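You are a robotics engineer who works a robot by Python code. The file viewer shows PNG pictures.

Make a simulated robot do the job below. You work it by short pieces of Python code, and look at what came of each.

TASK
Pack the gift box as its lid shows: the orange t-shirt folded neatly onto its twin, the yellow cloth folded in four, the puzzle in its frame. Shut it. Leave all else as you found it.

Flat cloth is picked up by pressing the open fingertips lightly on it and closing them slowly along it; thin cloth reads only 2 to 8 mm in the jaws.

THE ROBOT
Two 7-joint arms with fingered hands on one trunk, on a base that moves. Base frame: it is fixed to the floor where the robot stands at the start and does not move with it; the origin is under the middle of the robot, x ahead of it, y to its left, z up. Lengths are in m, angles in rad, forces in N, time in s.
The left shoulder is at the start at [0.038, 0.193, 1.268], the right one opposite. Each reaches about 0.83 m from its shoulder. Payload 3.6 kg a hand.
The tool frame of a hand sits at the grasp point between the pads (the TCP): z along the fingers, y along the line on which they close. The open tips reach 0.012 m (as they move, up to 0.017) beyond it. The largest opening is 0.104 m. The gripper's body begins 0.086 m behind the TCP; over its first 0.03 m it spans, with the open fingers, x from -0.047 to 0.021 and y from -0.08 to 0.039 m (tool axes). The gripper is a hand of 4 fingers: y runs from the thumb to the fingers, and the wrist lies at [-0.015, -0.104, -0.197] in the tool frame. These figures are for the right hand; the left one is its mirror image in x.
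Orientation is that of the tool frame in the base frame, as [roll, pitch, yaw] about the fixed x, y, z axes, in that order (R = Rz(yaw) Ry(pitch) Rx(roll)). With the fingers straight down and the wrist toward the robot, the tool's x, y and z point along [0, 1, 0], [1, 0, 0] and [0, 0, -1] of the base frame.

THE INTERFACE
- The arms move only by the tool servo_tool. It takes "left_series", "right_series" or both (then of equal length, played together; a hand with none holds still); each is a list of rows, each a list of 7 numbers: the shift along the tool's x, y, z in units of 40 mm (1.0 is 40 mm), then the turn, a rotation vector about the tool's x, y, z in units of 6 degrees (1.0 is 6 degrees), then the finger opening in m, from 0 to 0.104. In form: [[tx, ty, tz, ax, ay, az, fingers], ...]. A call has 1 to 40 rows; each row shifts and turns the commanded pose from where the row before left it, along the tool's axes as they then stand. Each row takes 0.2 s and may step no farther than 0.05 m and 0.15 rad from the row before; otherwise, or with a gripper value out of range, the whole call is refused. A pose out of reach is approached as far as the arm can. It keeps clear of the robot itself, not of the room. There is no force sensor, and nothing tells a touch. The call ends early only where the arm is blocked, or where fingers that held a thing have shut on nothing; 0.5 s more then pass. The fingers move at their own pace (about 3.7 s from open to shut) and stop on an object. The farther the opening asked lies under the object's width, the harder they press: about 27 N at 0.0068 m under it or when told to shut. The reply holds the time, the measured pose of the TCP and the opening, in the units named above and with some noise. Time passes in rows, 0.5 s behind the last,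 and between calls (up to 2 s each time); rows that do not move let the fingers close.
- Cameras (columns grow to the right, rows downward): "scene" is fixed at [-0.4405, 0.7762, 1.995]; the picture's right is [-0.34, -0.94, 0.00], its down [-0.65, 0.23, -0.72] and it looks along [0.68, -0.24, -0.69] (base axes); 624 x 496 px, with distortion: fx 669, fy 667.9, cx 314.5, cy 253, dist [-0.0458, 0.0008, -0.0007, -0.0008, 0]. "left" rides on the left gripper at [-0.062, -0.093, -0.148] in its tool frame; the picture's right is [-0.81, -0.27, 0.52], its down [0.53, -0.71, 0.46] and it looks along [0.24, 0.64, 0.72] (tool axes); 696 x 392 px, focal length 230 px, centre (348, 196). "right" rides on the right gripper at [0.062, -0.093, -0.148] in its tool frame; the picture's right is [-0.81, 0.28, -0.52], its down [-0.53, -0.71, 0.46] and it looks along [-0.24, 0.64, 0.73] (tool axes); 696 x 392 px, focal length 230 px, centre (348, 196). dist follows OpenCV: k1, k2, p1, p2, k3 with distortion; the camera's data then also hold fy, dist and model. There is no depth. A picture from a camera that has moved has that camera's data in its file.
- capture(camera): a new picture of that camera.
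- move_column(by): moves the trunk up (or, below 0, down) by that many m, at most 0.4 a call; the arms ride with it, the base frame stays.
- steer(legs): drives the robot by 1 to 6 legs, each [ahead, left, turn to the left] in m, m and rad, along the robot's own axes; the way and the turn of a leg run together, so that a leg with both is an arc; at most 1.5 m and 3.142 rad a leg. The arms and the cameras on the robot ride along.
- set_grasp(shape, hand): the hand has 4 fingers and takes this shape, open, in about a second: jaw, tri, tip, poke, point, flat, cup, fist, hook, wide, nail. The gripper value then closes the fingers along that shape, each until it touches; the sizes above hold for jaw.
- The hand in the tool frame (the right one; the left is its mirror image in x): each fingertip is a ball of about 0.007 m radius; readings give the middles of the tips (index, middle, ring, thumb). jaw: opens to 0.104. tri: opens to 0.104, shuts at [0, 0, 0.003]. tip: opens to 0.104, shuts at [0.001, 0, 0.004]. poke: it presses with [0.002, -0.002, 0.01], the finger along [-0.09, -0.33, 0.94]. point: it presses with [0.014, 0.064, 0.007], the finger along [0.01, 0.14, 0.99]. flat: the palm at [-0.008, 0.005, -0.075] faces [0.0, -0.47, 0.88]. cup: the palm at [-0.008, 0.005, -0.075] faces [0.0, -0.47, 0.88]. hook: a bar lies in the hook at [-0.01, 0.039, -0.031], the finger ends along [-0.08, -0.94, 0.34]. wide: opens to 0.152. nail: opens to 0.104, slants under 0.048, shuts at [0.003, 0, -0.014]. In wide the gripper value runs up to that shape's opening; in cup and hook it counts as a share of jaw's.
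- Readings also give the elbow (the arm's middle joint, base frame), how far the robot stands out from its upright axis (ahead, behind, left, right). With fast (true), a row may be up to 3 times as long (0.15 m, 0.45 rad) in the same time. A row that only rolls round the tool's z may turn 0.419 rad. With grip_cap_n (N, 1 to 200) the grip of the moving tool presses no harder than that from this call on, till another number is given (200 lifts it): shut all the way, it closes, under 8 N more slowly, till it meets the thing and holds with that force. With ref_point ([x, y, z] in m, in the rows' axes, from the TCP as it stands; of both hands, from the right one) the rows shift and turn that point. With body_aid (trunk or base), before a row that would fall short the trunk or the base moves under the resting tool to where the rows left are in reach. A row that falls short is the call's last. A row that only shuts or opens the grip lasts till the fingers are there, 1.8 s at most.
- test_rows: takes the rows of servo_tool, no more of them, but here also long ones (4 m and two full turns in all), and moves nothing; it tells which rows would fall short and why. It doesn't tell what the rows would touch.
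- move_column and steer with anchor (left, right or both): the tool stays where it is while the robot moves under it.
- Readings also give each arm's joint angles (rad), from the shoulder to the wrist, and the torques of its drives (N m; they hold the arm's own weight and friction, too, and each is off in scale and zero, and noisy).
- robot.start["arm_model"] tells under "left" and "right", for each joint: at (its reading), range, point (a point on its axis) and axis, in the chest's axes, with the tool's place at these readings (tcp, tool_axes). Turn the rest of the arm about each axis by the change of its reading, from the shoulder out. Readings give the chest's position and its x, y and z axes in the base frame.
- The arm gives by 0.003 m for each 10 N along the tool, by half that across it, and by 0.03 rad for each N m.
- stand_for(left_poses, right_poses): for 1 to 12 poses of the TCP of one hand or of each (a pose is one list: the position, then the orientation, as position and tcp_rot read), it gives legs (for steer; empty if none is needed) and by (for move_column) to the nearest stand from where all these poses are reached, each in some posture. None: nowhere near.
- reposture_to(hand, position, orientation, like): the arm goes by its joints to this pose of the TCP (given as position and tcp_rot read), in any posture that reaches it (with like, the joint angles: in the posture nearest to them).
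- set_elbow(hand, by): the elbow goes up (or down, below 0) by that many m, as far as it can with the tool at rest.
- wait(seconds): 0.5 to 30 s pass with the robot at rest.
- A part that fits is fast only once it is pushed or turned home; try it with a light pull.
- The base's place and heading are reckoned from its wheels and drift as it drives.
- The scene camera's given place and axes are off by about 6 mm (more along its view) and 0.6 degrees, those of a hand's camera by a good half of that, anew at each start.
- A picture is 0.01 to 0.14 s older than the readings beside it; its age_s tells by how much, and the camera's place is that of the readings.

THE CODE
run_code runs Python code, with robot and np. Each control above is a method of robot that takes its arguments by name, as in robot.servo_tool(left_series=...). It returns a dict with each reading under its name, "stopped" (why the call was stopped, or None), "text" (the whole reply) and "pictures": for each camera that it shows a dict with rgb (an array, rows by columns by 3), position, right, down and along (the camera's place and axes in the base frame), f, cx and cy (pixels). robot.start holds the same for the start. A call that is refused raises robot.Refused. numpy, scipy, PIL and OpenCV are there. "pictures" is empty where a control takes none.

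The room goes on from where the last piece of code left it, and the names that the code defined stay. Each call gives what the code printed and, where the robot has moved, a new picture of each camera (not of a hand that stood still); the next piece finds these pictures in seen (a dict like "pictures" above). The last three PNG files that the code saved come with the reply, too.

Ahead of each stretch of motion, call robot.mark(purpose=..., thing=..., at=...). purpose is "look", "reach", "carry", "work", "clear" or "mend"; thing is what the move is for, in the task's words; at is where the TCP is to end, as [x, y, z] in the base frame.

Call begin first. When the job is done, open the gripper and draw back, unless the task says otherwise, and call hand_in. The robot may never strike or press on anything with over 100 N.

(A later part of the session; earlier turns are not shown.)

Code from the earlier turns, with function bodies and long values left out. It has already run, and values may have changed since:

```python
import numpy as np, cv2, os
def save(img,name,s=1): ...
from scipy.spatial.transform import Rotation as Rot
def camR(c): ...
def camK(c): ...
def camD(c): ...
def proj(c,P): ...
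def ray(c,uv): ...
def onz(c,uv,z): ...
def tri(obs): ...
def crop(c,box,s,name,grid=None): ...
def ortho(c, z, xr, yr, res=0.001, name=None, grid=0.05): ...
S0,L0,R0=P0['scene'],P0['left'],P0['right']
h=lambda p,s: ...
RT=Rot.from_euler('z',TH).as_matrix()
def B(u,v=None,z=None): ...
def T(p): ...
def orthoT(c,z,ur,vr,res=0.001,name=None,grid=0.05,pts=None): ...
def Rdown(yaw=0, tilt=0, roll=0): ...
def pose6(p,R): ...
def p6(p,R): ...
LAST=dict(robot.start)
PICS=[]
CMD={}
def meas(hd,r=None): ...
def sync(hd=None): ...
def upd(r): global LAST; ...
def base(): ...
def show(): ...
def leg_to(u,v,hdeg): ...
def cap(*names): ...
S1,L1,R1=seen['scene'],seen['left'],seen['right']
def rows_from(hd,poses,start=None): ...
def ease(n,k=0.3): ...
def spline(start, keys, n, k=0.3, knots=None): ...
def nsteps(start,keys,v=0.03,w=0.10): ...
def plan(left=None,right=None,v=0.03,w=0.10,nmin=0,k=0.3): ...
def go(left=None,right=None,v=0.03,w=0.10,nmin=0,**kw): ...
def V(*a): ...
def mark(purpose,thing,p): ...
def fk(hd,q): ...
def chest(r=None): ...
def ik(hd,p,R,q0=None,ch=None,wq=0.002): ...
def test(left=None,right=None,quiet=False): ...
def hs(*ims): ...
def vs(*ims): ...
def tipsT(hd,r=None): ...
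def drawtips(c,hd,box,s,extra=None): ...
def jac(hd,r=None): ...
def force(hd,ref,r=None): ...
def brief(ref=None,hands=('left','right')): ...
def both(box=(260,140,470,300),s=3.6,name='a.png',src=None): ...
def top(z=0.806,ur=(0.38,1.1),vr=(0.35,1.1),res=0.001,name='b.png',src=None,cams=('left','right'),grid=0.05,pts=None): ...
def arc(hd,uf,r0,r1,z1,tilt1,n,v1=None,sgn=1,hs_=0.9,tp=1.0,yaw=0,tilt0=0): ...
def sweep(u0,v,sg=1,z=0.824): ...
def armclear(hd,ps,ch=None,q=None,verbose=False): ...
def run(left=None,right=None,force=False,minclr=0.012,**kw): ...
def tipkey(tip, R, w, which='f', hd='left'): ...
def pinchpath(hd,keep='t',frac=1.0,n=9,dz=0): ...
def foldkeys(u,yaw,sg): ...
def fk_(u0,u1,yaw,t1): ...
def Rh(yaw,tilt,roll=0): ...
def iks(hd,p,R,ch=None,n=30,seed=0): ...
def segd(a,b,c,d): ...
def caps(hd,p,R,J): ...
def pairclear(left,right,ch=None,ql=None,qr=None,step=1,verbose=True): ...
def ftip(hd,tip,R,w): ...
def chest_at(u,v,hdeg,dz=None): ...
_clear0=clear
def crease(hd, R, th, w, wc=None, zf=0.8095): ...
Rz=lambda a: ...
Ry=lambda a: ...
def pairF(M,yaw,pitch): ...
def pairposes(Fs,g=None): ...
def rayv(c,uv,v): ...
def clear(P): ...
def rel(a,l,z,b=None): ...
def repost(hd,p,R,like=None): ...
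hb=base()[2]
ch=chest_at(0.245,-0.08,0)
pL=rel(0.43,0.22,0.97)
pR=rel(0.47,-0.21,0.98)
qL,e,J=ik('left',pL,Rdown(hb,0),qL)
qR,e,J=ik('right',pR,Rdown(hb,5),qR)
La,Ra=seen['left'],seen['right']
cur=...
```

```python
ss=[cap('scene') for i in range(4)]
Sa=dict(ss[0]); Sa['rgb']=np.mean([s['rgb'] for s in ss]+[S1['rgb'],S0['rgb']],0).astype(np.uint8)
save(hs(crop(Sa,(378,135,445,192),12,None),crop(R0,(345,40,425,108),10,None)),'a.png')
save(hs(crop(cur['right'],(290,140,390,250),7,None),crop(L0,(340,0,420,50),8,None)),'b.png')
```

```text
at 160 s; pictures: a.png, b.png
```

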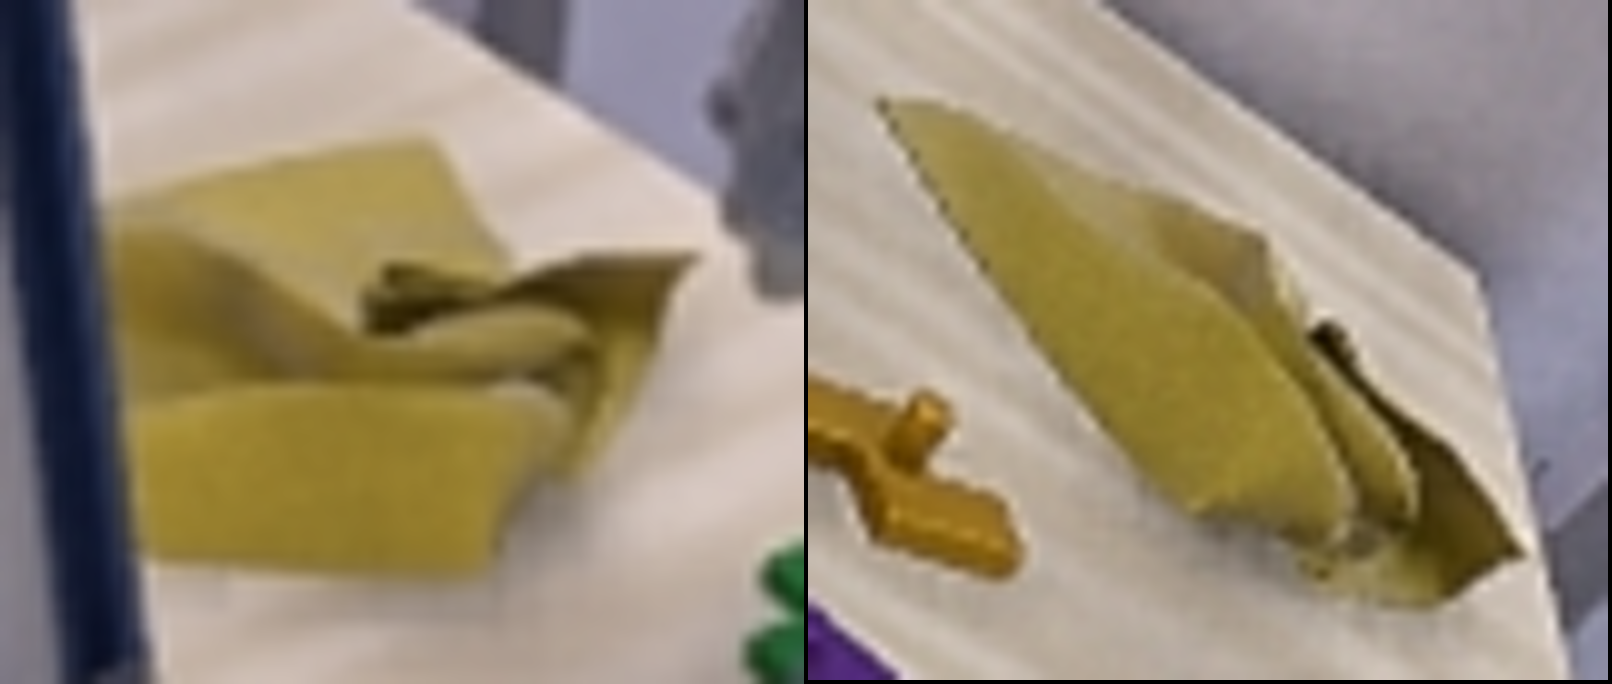

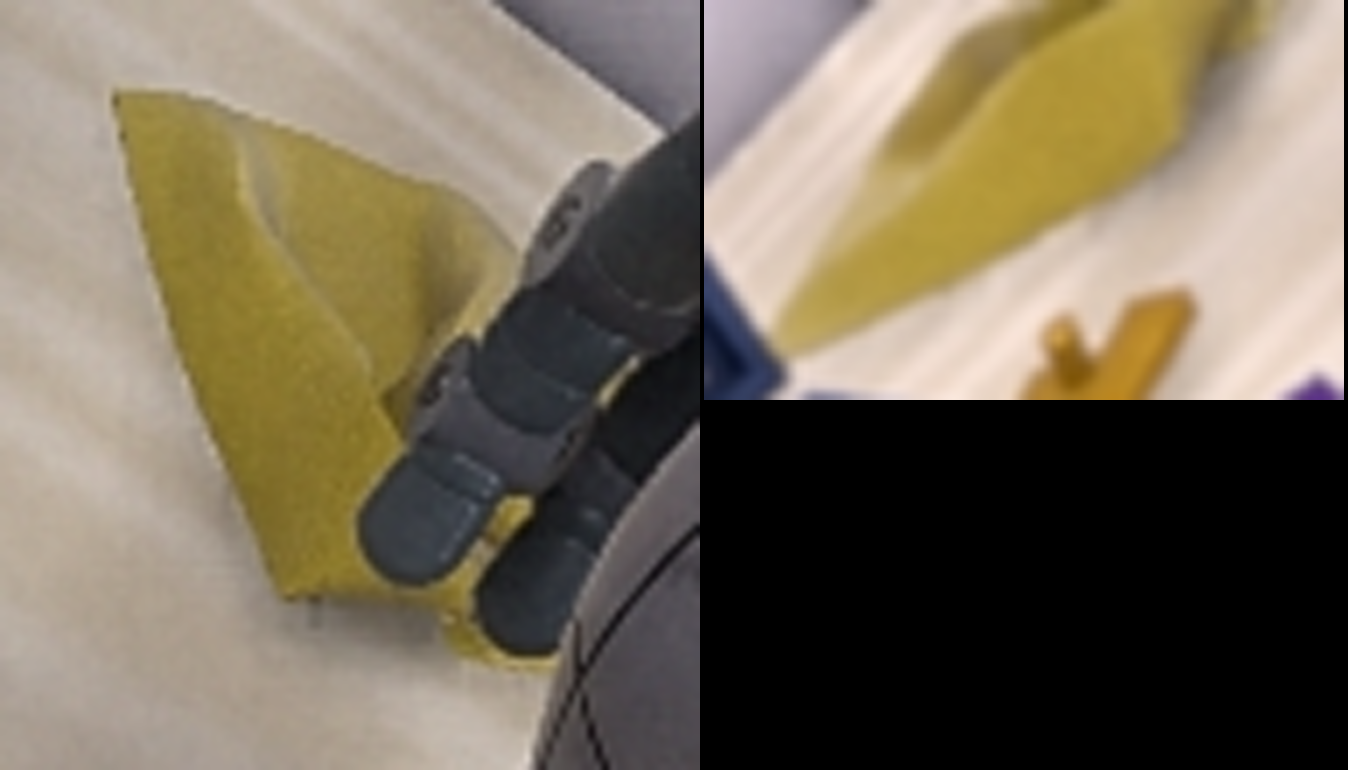

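```python
for k,o in {'D':[(S0,(435.7,156)),(R0,(416.3,95))],'A':[(L0,(349.3,43.5)),(R0,(352,50))],'B':[(S0,(418.3,182.5)),(R0,(384,91.3)),(L0,(399,17))],'E':[(S0,(410,157)),(R0,(397,72))]}.items():
    p,r=tri(o); print(k,T(p),r)
Rr=cur['right']
mark('reach','yellow cloth',V(0.87,-0.395,0.925))
pl=plan(right=[(V(0.87,-0.395,0.925),Rdown(-20,0),0.04)]); print(armclear('right',pl['right'][1::2],verbose=True))
run(**pl,minclr=0.02); show()
cur['right']=cap('right'); top(src=cur,ur=(0.76,1.1),vr=(-0.48,-0.15),res=0.0005,z=0.82,grid=0.02,cams=('right',))
crop(cur['right'],(180,90,400,330),4.5,'a.png',20);
```

```text
D [ 0.9009 -0.4146  0.8365] [ 1.0795 -1.0556 -1.5102 -0.1105]
A [ 0.9584 -0.1998  0.8206] [-0.1347 -0.1437 -0.1193  0.1534]
B [ 0.8603 -0.3053  0.8136] [ 0.6642 -1.2909 -1.5938 -0.0129  0.3701 -0.0663]
E [ 0.9311 -0.3341  0.8488] [ 0.5221 -0.6412 -0.8077  0.0339]
right [ 0.735 -0.272  0.974] q [ 0.72  0.49 -0.14  2.2   0.36 -1.71  0.41] e 0.0000 elb [ 0.418 -0.381  0.975] clr 0.086 0
right [ 0.774 -0.307  0.96 ] q [ 0.78  0.49 -0.12  2.01  0.35 -1.63  0.4 ] e 0.0000 elb [ 0.433 -0.382  0.983] clr 0.085 0
right [ 0.813 -0.343  0.945] q [ 0.87  0.49 -0.12  1.79  0.32 -1.55  0.38] e 0.0000 elb [ 0.455 -0.381  0.995] clr 0.086 0
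right [ 0.852 -0.379  0.931] q [ 0.98  0.47 -0.13  1.53  0.28 -1.46  0.37] e 0.0000 elb [ 0.481 -0.377  1.012] clr 0.090 0
right [ 0.87  -0.395  0.925] q [ 1.05  0.46 -0.14  1.4   0.26 -1.41  0.37] e 0.0000 elb [ 0.495 -0.374  1.023] clr 0.093 0
((np.float64(0.085), 0, array([ 0.774, -0.307,  0.96 ])), np.float64(0.0))
left p [0.6764 0.1733 0.9697] err [ 0.5 -1.   0. ] rot err [0. 0. 0.] w 0.0237 elbow [0.391 0.345 1.003] q [ 0.66  0.71 -0.21  2.37  0.55 -1.74  0.62]
right p [ 0.8702 -0.3956  0.9245] err [ 0.2 -0.6 -0.5] rot err [ 0.3  0.1 -0. ] w 0.0401 elbow [ 0.495 -0.374  1.022] q [ 1.04  0.46 -0.13  1.4   0.26 -1.41  0.36]
t 162.2 base [ 0.2472 -0.0413 -0.1529] chest [ 0.2826 -0.0465  1.2353] pitch 22.4 [-0.456, 0.08] [0.68, 0.26, 0.47, 0.41]
at 162 s; pictures: scene, right, b.png, a.png
```

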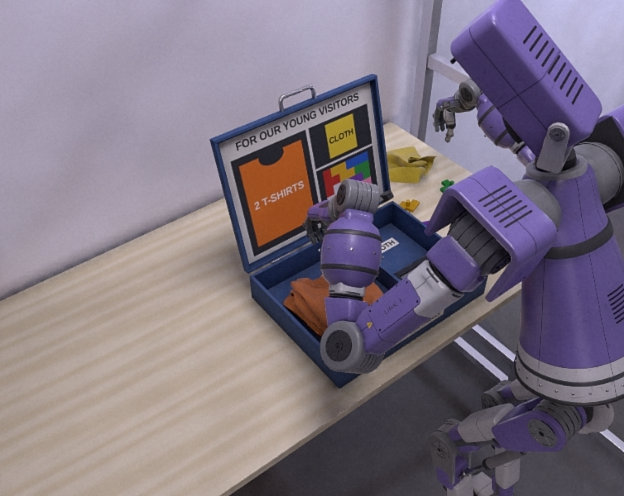

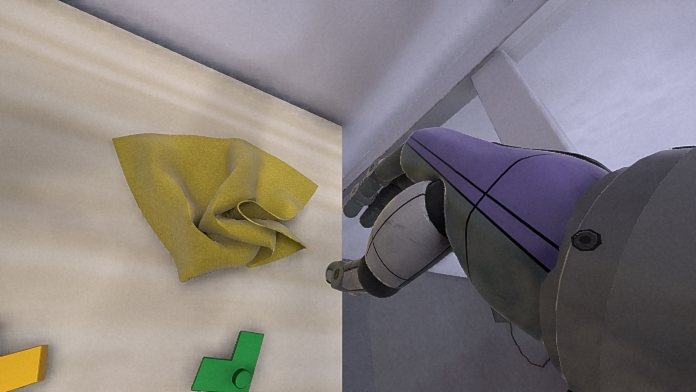

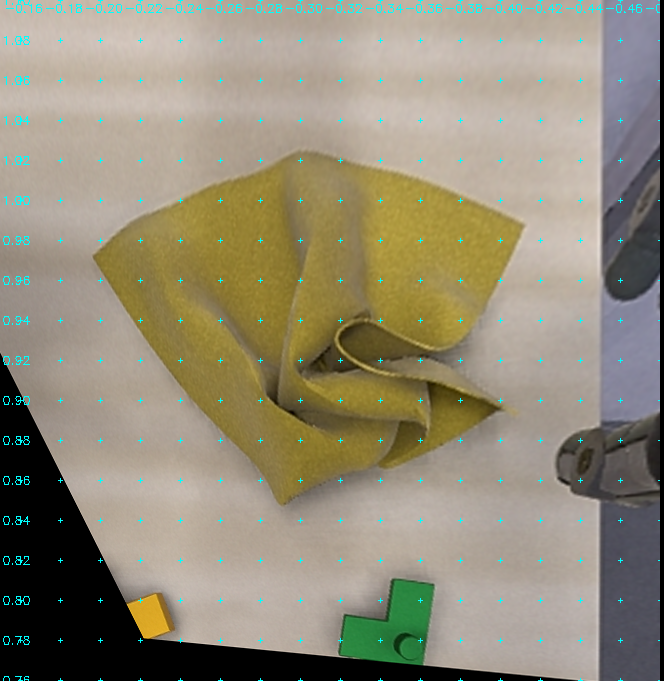

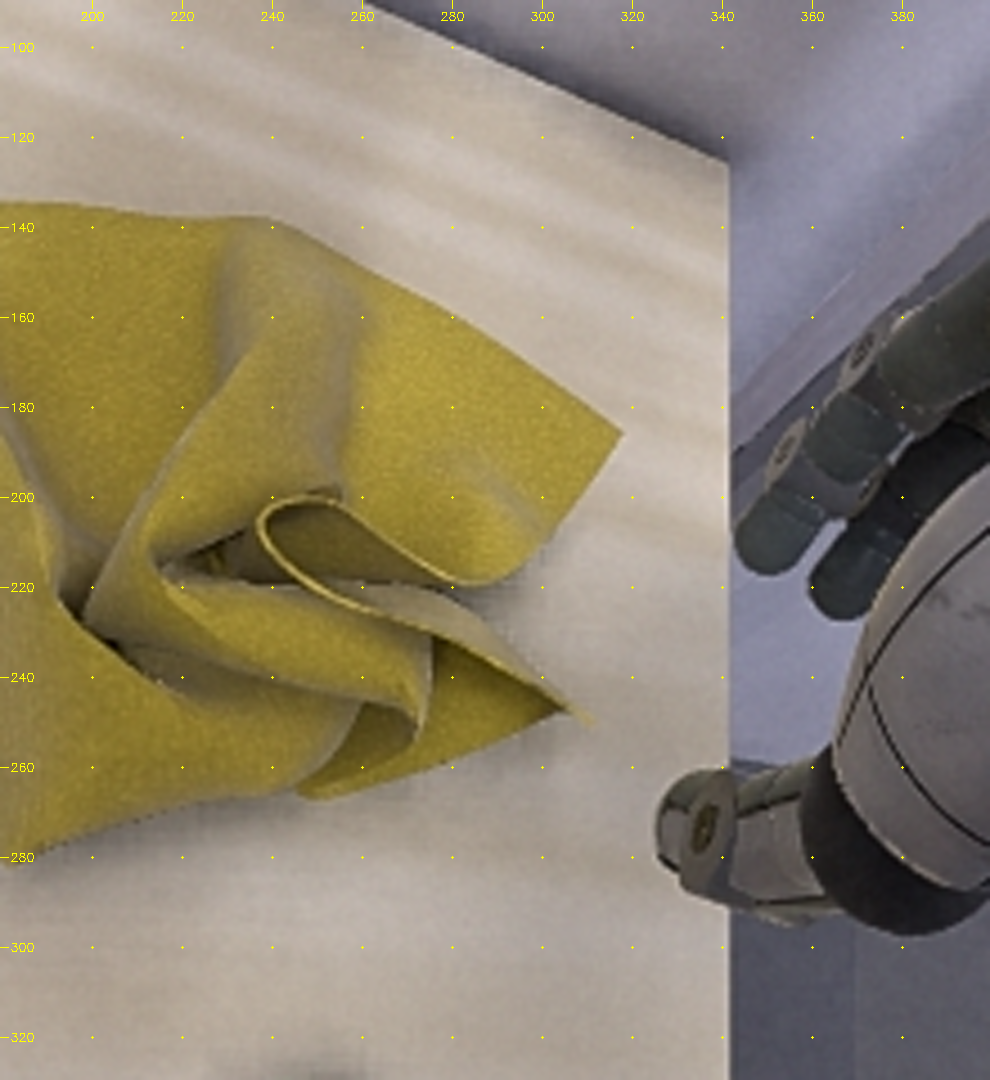

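```python
Rv1=cur['right']
go(right=[(V(0.894,-0.388,0.868),Rdown(-12,3),0.028)],v=0.02)
Rv2=cap('right'); save(hs(drawtips(Rv2,'right',(230,170,400,330),5),crop(Rv2,(230,170,400,330),5,None,10)),'a.png'); print(tipsT('right'))
```

```text
[[ 0.9154 -0.3876  0.863 ]
 [ 0.9124 -0.4037  0.8636]
 [ 0.9093 -0.4209  0.8682]
 [ 0.8736 -0.3853  0.8626]]
at 164 s; pictures: scene, right, a.png
```

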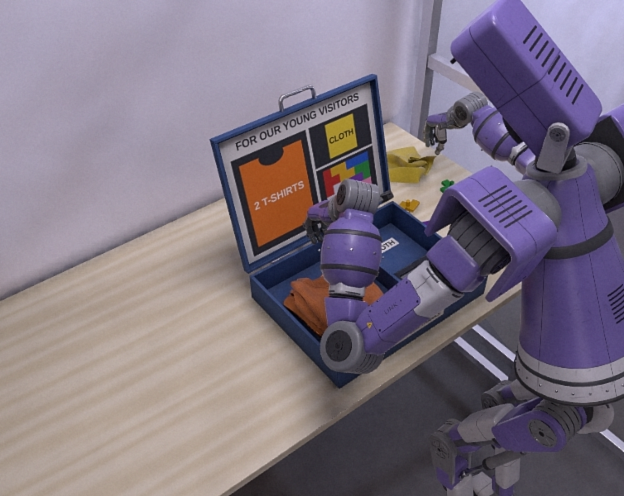

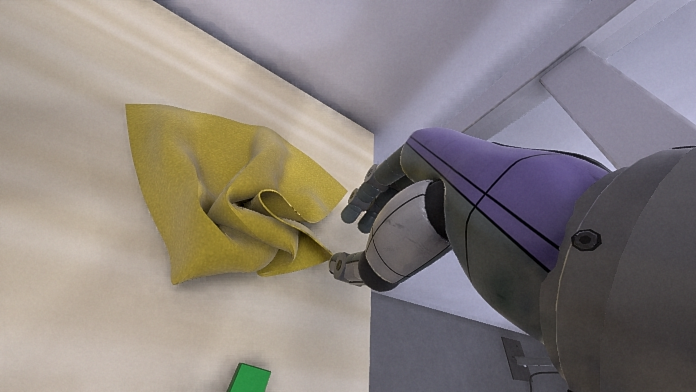

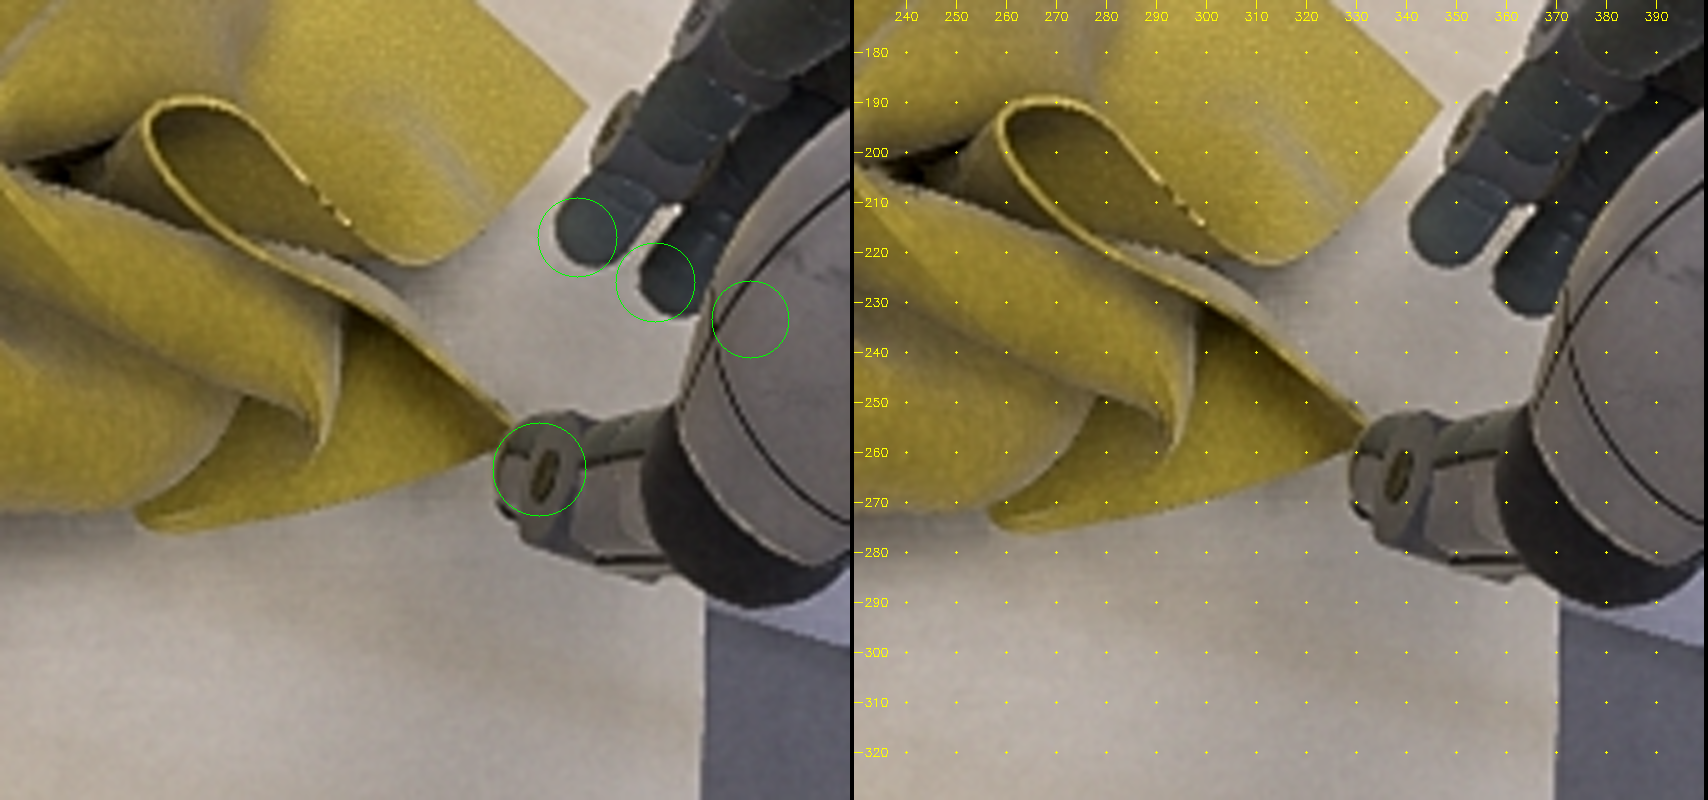

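```python
for k,o in {'neartip':[(Rv1,(305,247)),(Rv2,(331,257))],'lowfold':[(Rv1,(247,266)),(Rv2,(258,274))],'C':[(Rv1,(317.7,185.5)),(Rv2,(347.3,190.5))],'loop':[(Rv1,(237,205)),(Rv2,(258.5,194.5))],'ridgeend':[(Rv1,(272.5,253)),(Rv2,(293.7,259))],'A':[(Rv1,(111.5,139)),(Rv2,(125,103.5))],'B':[(Rv1,(181,281)),(Rv2,(173,285))]}.items():
    p,r=tri(o); print(k,T(p),r)
print([T(onz(Rv1,(311,250),z))[0] for z in (0.825,0.835,0.845)])
print([T(onz(Rv1,(285,230),z))[0] for z in (0.835,0.845,0.855)])
```

```text
neartip [ 0.8951 -0.3988  0.8232] [-0.1618 -0.2517  0.1096  0.2093]
lowfold [ 0.8739 -0.3446  0.7912] [ 0.0856  0.0859 -0.0615 -0.0747]
C [ 0.9973 -0.4176  0.8066] [ 0.2415  0.2242 -0.1911 -0.2155]
loop [ 0.922  -0.3172  0.8374] [ 0.4787  0.1751 -0.3774 -0.1963]
ridgeend [ 0.8793 -0.3607  0.8334] [ 0.0447  0.0536 -0.0308 -0.0447]
A [ 0.9766 -0.1926  0.8113] [-0.0529  0.0255  0.0482 -0.0127]
B [ 0.8612 -0.2847  0.7433] [-0.5385  0.2539  0.4578 -0.1168]
[array([ 0.8918, -0.406 ,  0.825 ]), array([ 0.8883, -0.402 ,  0.835 ]), array([ 0.8847, -0.398 ,  0.845 ])]
[array([ 0.906 , -0.3699,  0.835 ]), array([ 0.9017, -0.3673,  0.845 ]), array([ 0.8974, -0.3646,  0.855 ])]
at 164 s; pictures: none, as the robot has not moved
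```

```python
Rg=Rdown(-12,3)
mark('reach','yellow cloth',V(0.893,-0.386,0.829))
ps=spline(CMD['right'],[(V(0.893,-0.386,0.829),Rg,0.028)],5)
ps+=[(V(0.893,-0.386,0.829),Rg,w) for w in (0.022,0.016,0,0)]
run(right=ps); show(); print(LAST['right_fingertips'])
c=cap('right'); crop(c,(200,130,420,330),4.5,'a.png');
```

```text
left p [0.6763 0.1734 0.9697] err [ 0.4 -1.   0. ] rot err [0. 0. 0.] w 0.0237 elbow [0.391 0.345 1.003] q [ 0.66  0.71 -0.21  2.37  0.55 -1.74  0.62]
right p [ 0.8933 -0.3874  0.8284] err [ 0.3 -1.4 -0.6] rot err [-0.1  0.1 -0. ] w 0.0059 elbow [ 0.49  -0.358  1.008] q [ 1.    0.41 -0.18  1.13  0.3  -1.02  0.21]
t 166.9 base [ 0.2472 -0.0413 -0.1529] chest [ 0.2825 -0.0466  1.2353] pitch 22.4 [-0.456, 0.08] [0.69, 0.26, 0.47, 0.4]
[[0.0078, 0.0102, 0.0034], [-0.0108, 0.0066, 0.0023], [-0.028, 0.0064, -0.0001], [0.0004, -0.0003, -0.0006]]
at 167 s; pictures: scene, right, a.png
```

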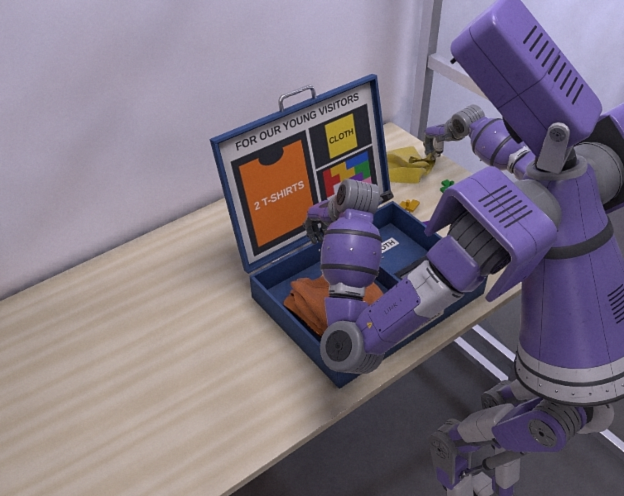

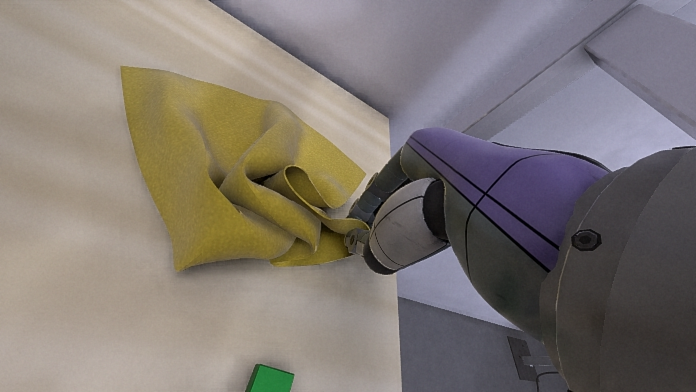

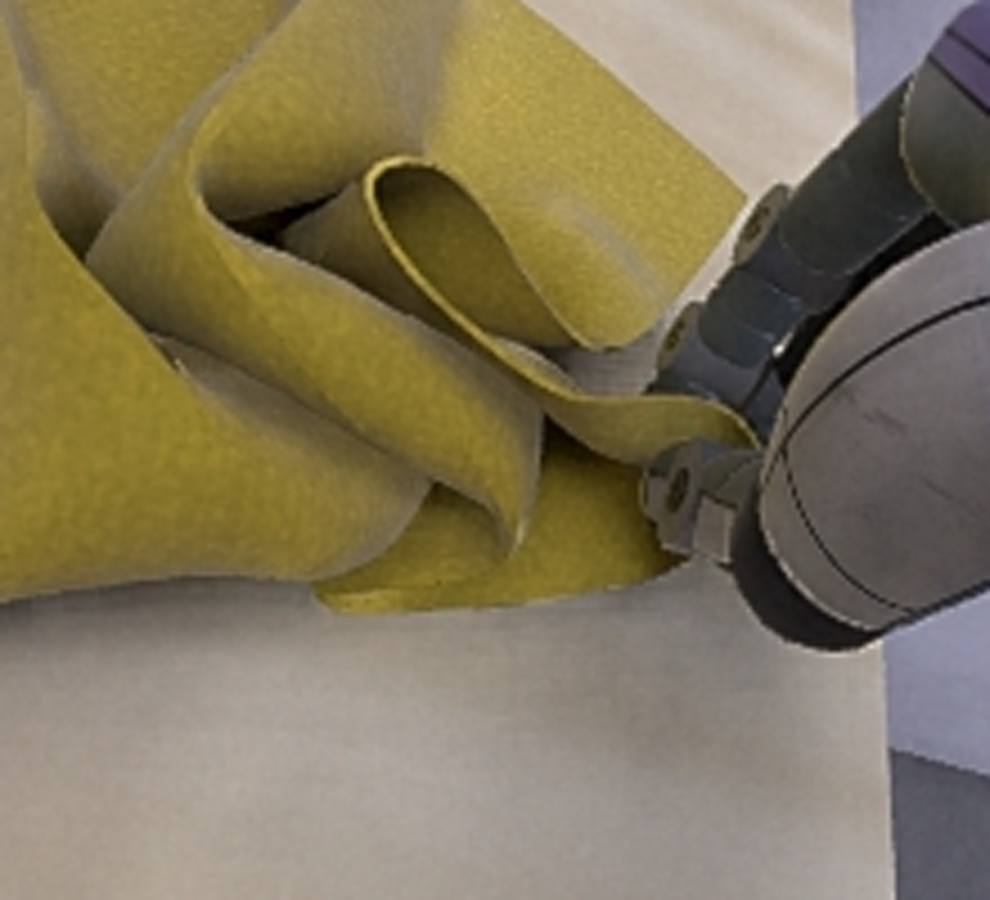

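```python
mark('carry','yellow cloth',V(0.90,-0.33,1.2))
pl=plan(right=[(V(0.905,-0.375,0.90),Rdown(-10,6),0),(V(0.915,-0.345,1.05),Rdown(-5,22),0),(V(0.90,-0.33,1.2),Rdown(0,38),0)],v=0.03); print(armclear('right',pl['right'][1::3],verbose=True))
run(**pl,minclr=0.02); show()
cur=dict(zip(('scene','right'),cap('scene','right'))); save(hs(crop(cur['scene'],(350,0,520,230),4,None),crop(cur['right'],(150,150,450,392),3,None)),'a.png')
```

```text
right [ 0.897 -0.383  0.849] q [ 1.01  0.41 -0.17  1.18  0.3  -1.06  0.22] e 0.0000 elb [ 0.491 -0.36   1.01 ] clr 0.096 3
right [ 0.907 -0.371  0.923] q [ 1.05  0.44 -0.17  1.35  0.32 -1.18  0.22] e 0.0000 elb [ 0.498 -0.367  1.02 ] clr 0.100 0
right [ 0.914 -0.353  1.005] q [ 1.07  0.46 -0.15  1.54  0.32 -1.23  0.23] e 0.0000 elb [ 0.501 -0.372  1.026] clr 0.095 0
right [ 0.914 -0.34   1.087] q [ 1.12  0.47 -0.13  1.68  0.35 -1.26  0.22] e 0.0000 elb [ 0.509 -0.378  1.039] clr 0.089 0
right [ 0.906 -0.332  1.165] q [ 1.18  0.49 -0.1   1.79  0.39 -1.27  0.21] e 0.0000 elb [ 0.518 -0.384  1.055] clr 0.083 0
right [ 0.9  -0.33  1.2 ] q [ 1.22  0.5  -0.08  1.82  0.42 -1.28  0.2 ] e 0.0000 elb [ 0.523 -0.387  1.063] clr 0.080 0
((np.float64(0.08), 0, array([ 0.9 , -0.33,  1.2 ])), np.float64(0.0))
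left p [0.6763 0.1734 0.9697] err [ 0.4 -1.   0. ] rot err [0. 0. 0.] w 0.0237 elbow [0.391 0.345 1.003] q [ 0.66  0.71 -0.21  2.37  0.55 -1.74  0.62]
right p [ 0.9004 -0.3314  1.1994] err [ 0.4 -1.4 -0.6] rot err [0.2 0.2 0.2] w 0.0007 elbow [ 0.523 -0.387  1.063] q [ 1.22  0.5  -0.08  1.82  0.42 -1.28  0.19]
t 170.7 base [ 0.2472 -0.0413 -0.1529] chest [ 0.2825 -0.0467  1.2354] pitch 22.4 [-0.456, 0.08] [0.68, 0.26, 0.47, 0.41]
at 171 s; pictures: scene, right, a.png
```

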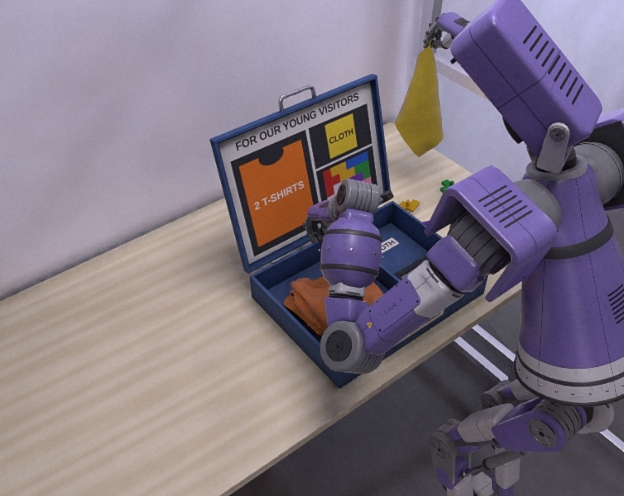

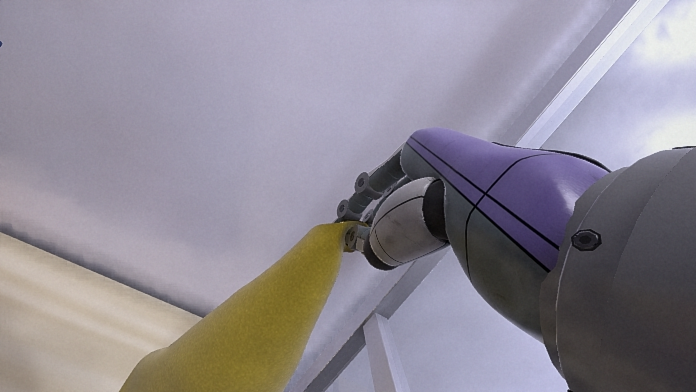

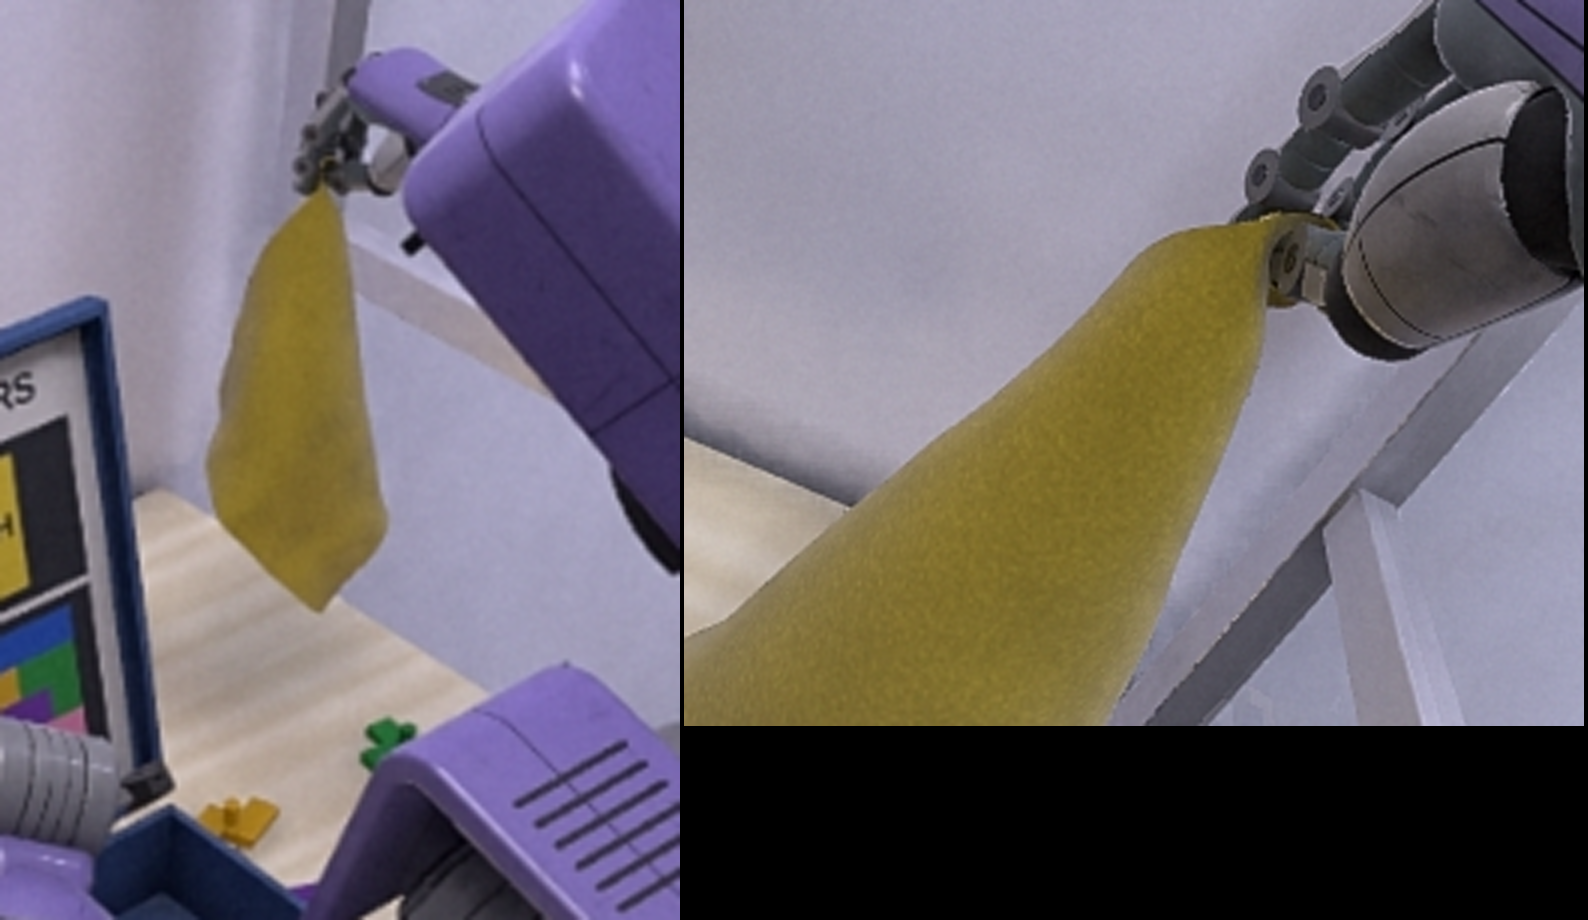

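```python
mark('carry','yellow cloth',V(0.70,0.40,1.24))
go(right=[(V(0.815,-0.24,1.24),Rdown(8,40),0)],v=0.025,minclr=0.02)
b=base(); upd(robot.steer(legs=[[-0.10,0.02,0.0],[-0.01,0.62,0.0]])); sync(); show()
cur=dict(zip(('scene','left','right'),cap('scene','left','right')))
```

```text
left p [0.5743 0.8144 0.9696] err [0. 0. 0.] rot err [0. 0. 0.] w 0.0237 elbow [0.29  0.986 1.003] q [ 0.66  0.71 -0.21  2.37  0.55 -1.74  0.62]
right p [0.7111 0.3993 1.2396] err [0. 0. 0.] rot err [0. 0. 0.] w 0.0006 elbow [0.425 0.267 1.061] q [ 1.23  0.46 -0.12  2.18  0.46 -1.55  0.32]
t 180.2 base [ 0.1443  0.5953 -0.1529] chest [0.1795 0.5966 1.2353] pitch 22.4 [-0.456, 0.08] [0.6, 0.26, 0.47, 0.4]
at 181 s; pictures: scene, right, left
```

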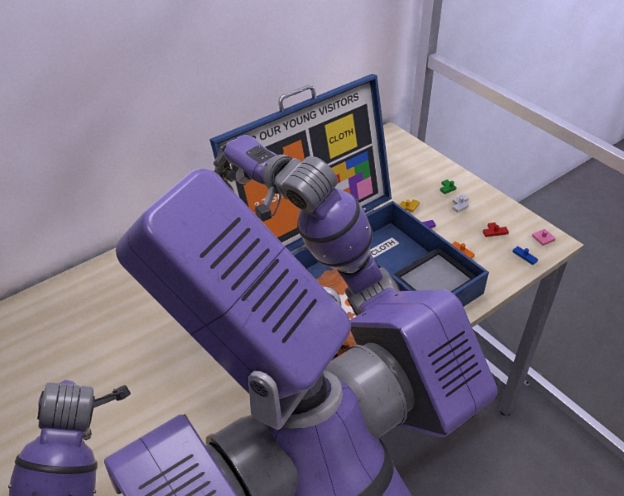

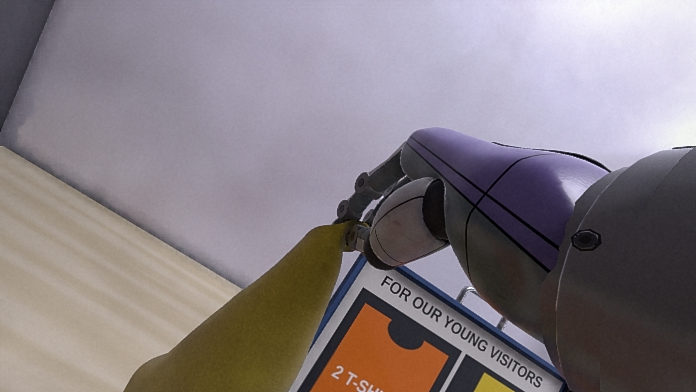

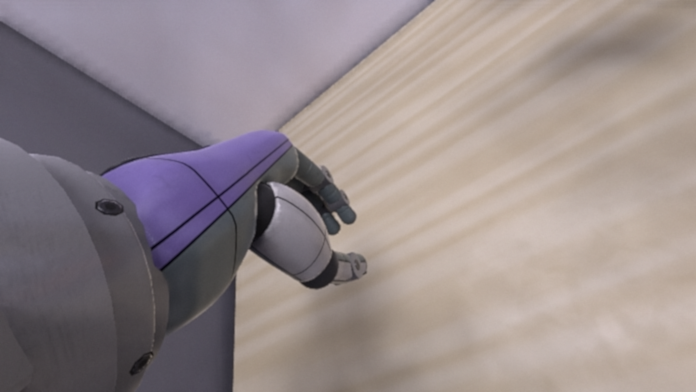

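```python
mark('reach','yellow cloth',V(0.72,0.77,1.0))
pl=plan(right=[(V(0.61,0.55,1.20),Rdown(85,22),0)],left=[(V(0.72,0.77,1.0),Rdown(-90,38),0.04)],w=0.1)
test(**pl); w,_,_=pairclear(pl['left'],pl['right'],step=4)
run(**pl); upd(robot.wait(seconds=1.0)); show()
cur=dict(zip(('scene','left','right'),cap('scene','left','right'))); save(hs(crop(cur['left'],(300,0,696,392),2.4,None),crop(cur['right'],(100,150,450,392),2,None)),'a.png')
```

```text
TEST: every row is in reach
[0.58 0.81 0.97] [ 0.64  0.72 -0.19  2.36  0.59 -1.68  0.58] 0.000 | [0.71 0.4  1.24] [ 1.23  0.46 -0.11  2.18  0.51 -1.55  0.29] 0.000 gap 0.285 0 0 env 0.125
[0.6  0.81 0.98] [ 0.6   0.73 -0.08  2.24  0.82 -1.42  0.29] 0.000 | [0.69 0.43 1.23] [ 1.23  0.47 -0.07  2.16  0.76 -1.54  0.16] 0.000 gap 0.285 0 0 env 0.127
[0.64 0.79 0.98] [ 0.67  0.67 -0.02  1.98  1.19 -1.28 -0.25] 0.000 | [0.67 0.47 1.22] [ 1.26  0.45 -0.05  2.08  1.06 -1.58 -0.03] 0.000 gap 0.285 0 0 env 0.132
[0.67 0.78 0.99] [ 0.87  0.55 -0.01  1.6   1.5  -1.42 -0.79] 0.000 | [0.64 0.5  1.21] [ 1.32  0.39 -0.08  1.95  1.3  -1.66 -0.2 ] 0.000 gap 0.285 0 0 env 0.141
[0.71 0.77 1.  ] [ 1.16  0.44 -0.06  1.08  1.64 -1.67 -1.25] 0.000 | [0.62 0.53 1.2 ] [ 1.39  0.32 -0.15  1.82  1.47 -1.77 -0.34] 0.000 gap 0.264 3 4 env 0.153
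[0.72 0.77 1.  ] [ 1.36  0.39 -0.12  0.71  1.64 -1.81 -1.52] 0.000 | [0.61 0.55 1.2 ] [ 1.42  0.28 -0.18  1.75  1.53 -1.81 -0.4 ] 0.000 gap 0.253 3 4 env 0.158
left p [0.7199 0.7692 1.0004] err [-0.1 -0.8  0.4] rot err [ 0.1  0.2 -0. ] w 0.0375 elbow [0.453 0.912 1.09 ] q [ 1.37  0.44 -0.26  0.71  1.78 -1.76 -1.52]
right p [0.6104 0.5489 1.2002] err [ 0.4 -1.1  0.2] rot err [ 0.3 -0.2  0. ] w 0.0003 elbow [0.466 0.299 1.105] q [ 1.44  0.36 -0.26  1.75  1.61 -1.72 -0.4 ]
t 187.7 base [ 0.1443  0.5952 -0.1529] chest [0.1796 0.5957 1.2349] pitch 22.5 [-0.456, 0.08] [0.63, 0.26, 0.44, 0.36]
at 188 s; pictures: scene, right, left, a.png
```

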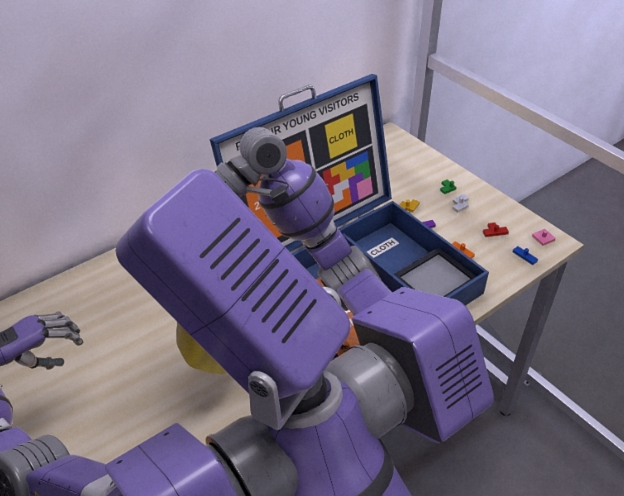

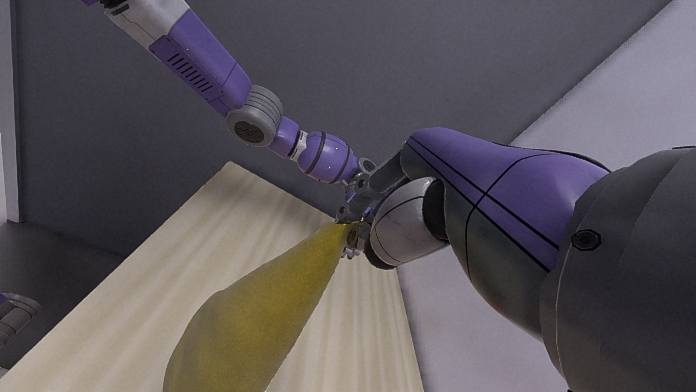

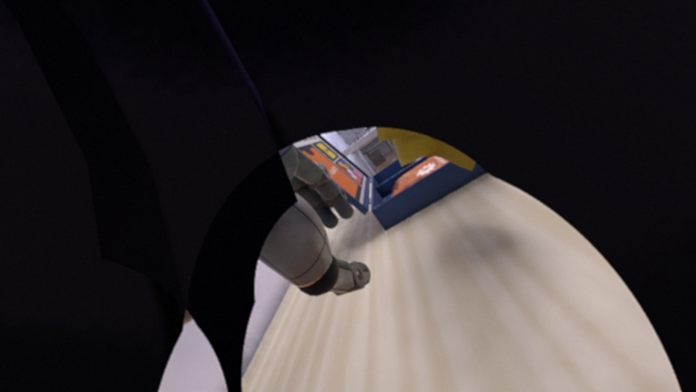

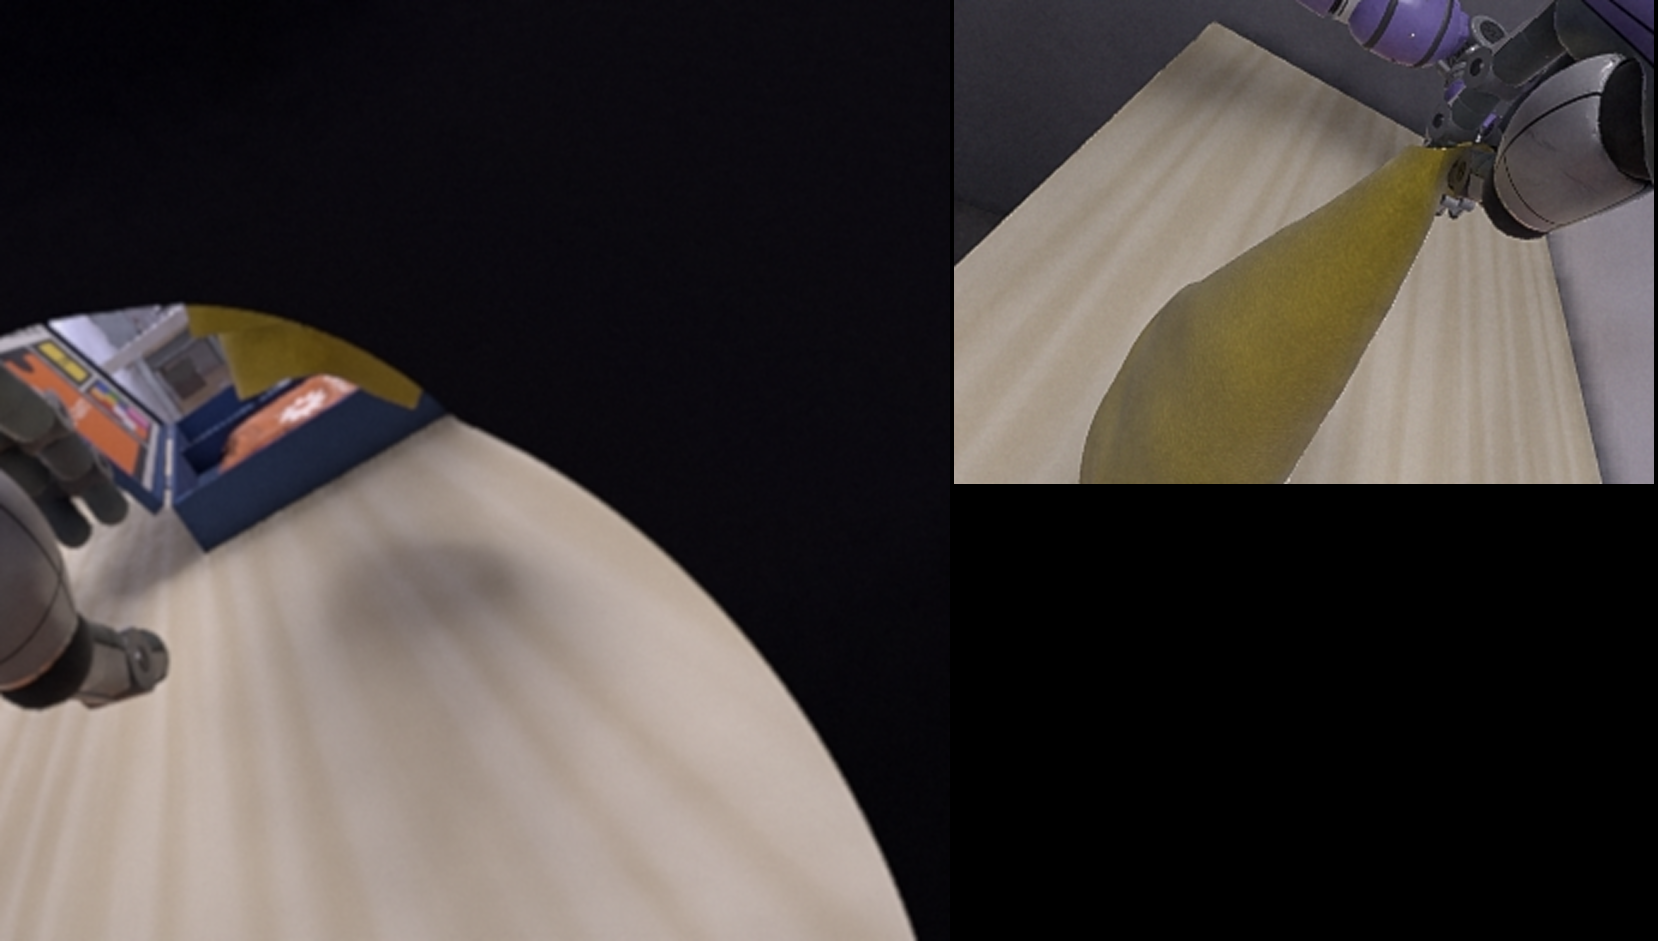

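```python
pl=plan(left=[(V(0.66,0.72,1.0),Rdown(-62,35),0.04)],w=0.1)
print(armclear('left',pl['left'][-1:],verbose=True))
run(**pl); show()
cur=dict(zip(('scene','left','right'),cap('scene','left','right'))); crop(cur['left'],(300,0,696,330),3,'a.png',20);
```

```text
left [0.66 0.72 1.  ] q [ 0.74  0.37  0.06  1.81  1.4  -1.34 -0.83] e 0.0001 elb [0.325 0.902 0.964] clr 0.116 0
((np.float64(0.116), 0, array([0.66, 0.72, 1.  ])), np.float64(0.0001))
left p [0.6596 0.7188 1.    ] err [-0.4 -1.2 -0. ] rot err [0.1 0.  0.2] w 0.0376 elbow [0.318 0.949 0.987] q [ 0.74  0.56 -0.11  1.82  1.52 -1.14 -0.8 ]
right p [0.6105 0.5489 1.2002] err [ 0.5 -1.1  0.2] rot err [ 0.3 -0.1  0.1] w 0.0003 elbow [0.466 0.299 1.105] q [ 1.44  0.36 -0.26  1.75  1.61 -1.72 -0.4 ]
t 190.9 base [ 0.1443  0.5952 -0.1529] chest [0.1796 0.5958 1.2349] pitch 22.5 [-0.456, 0.08] [0.56, 0.26, 0.43, 0.36]
at 191 s; pictures: scene, left, a.png
```

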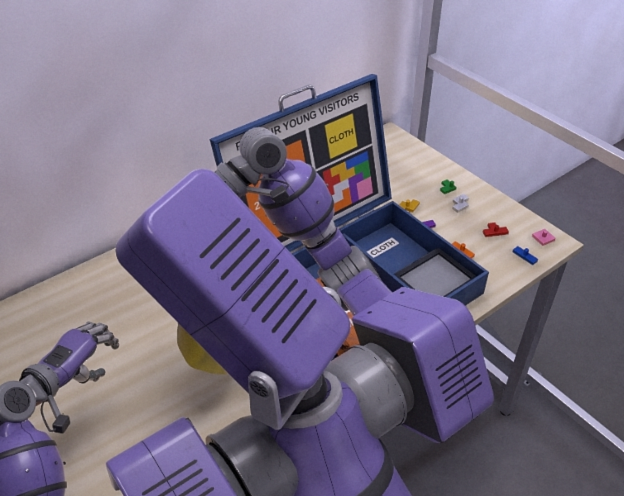

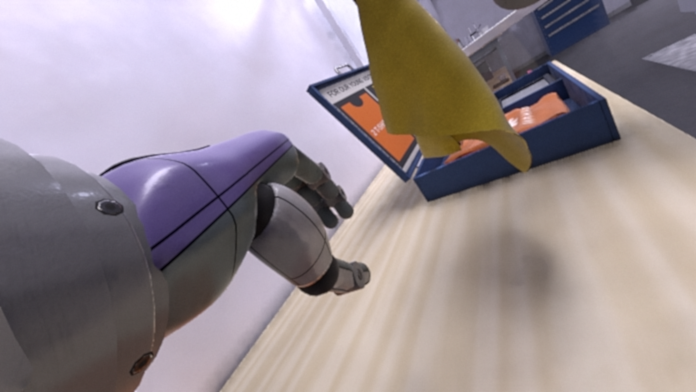

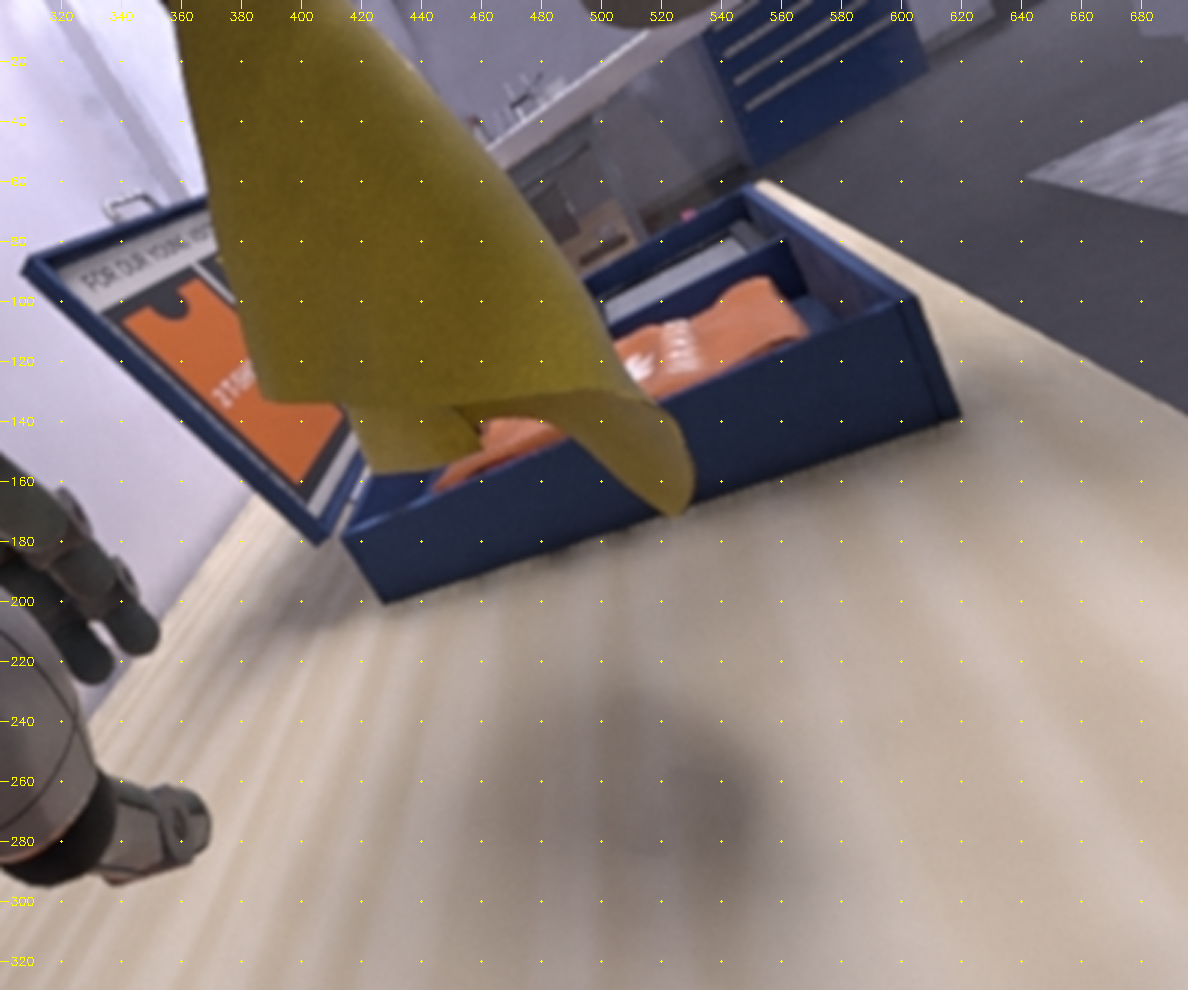

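```python
Lp=[c for k,c,_ in PICS if k=='left'][-2]; Lc=cur['left']
save(hs(crop(Lp,(360,115,500,190),6,None,10),crop(Lc,(370,115,540,190),5,None,10)),'a.png')
for k,o in {'c1':[(Lp,(380.5,139.5)),(Lc,(388.5,133))],'c2':[(Lp,(400,166)),(Lc,(423.5,157))],'tip':[(Lp,(473.5,169.5)),(Lc,(525,171))]}.items():
    p,r=tri(o); print(k,T(p),r,np.linalg.norm(T(p)-meas('right')[0]))
print(T(Lp['position']),T(Lc['position']))
```

```text
c1 [0.6562 0.5658 1.0376] [ 0.5469  0.6241 -0.415  -0.5103] 0.16967719543583876
c2 [0.6529 0.5211 0.9773] [ 0.4404  0.4382 -0.3075 -0.3892] 0.22860476129895824
tip [0.5559 0.5271 0.9073] [-1.0592 -0.8231  0.5575  0.7436] 0.2987677025463458
[0.6575 0.9338 1.0604] [0.5287 0.8315 1.0687]
at 191 s; pictures: a.png
```

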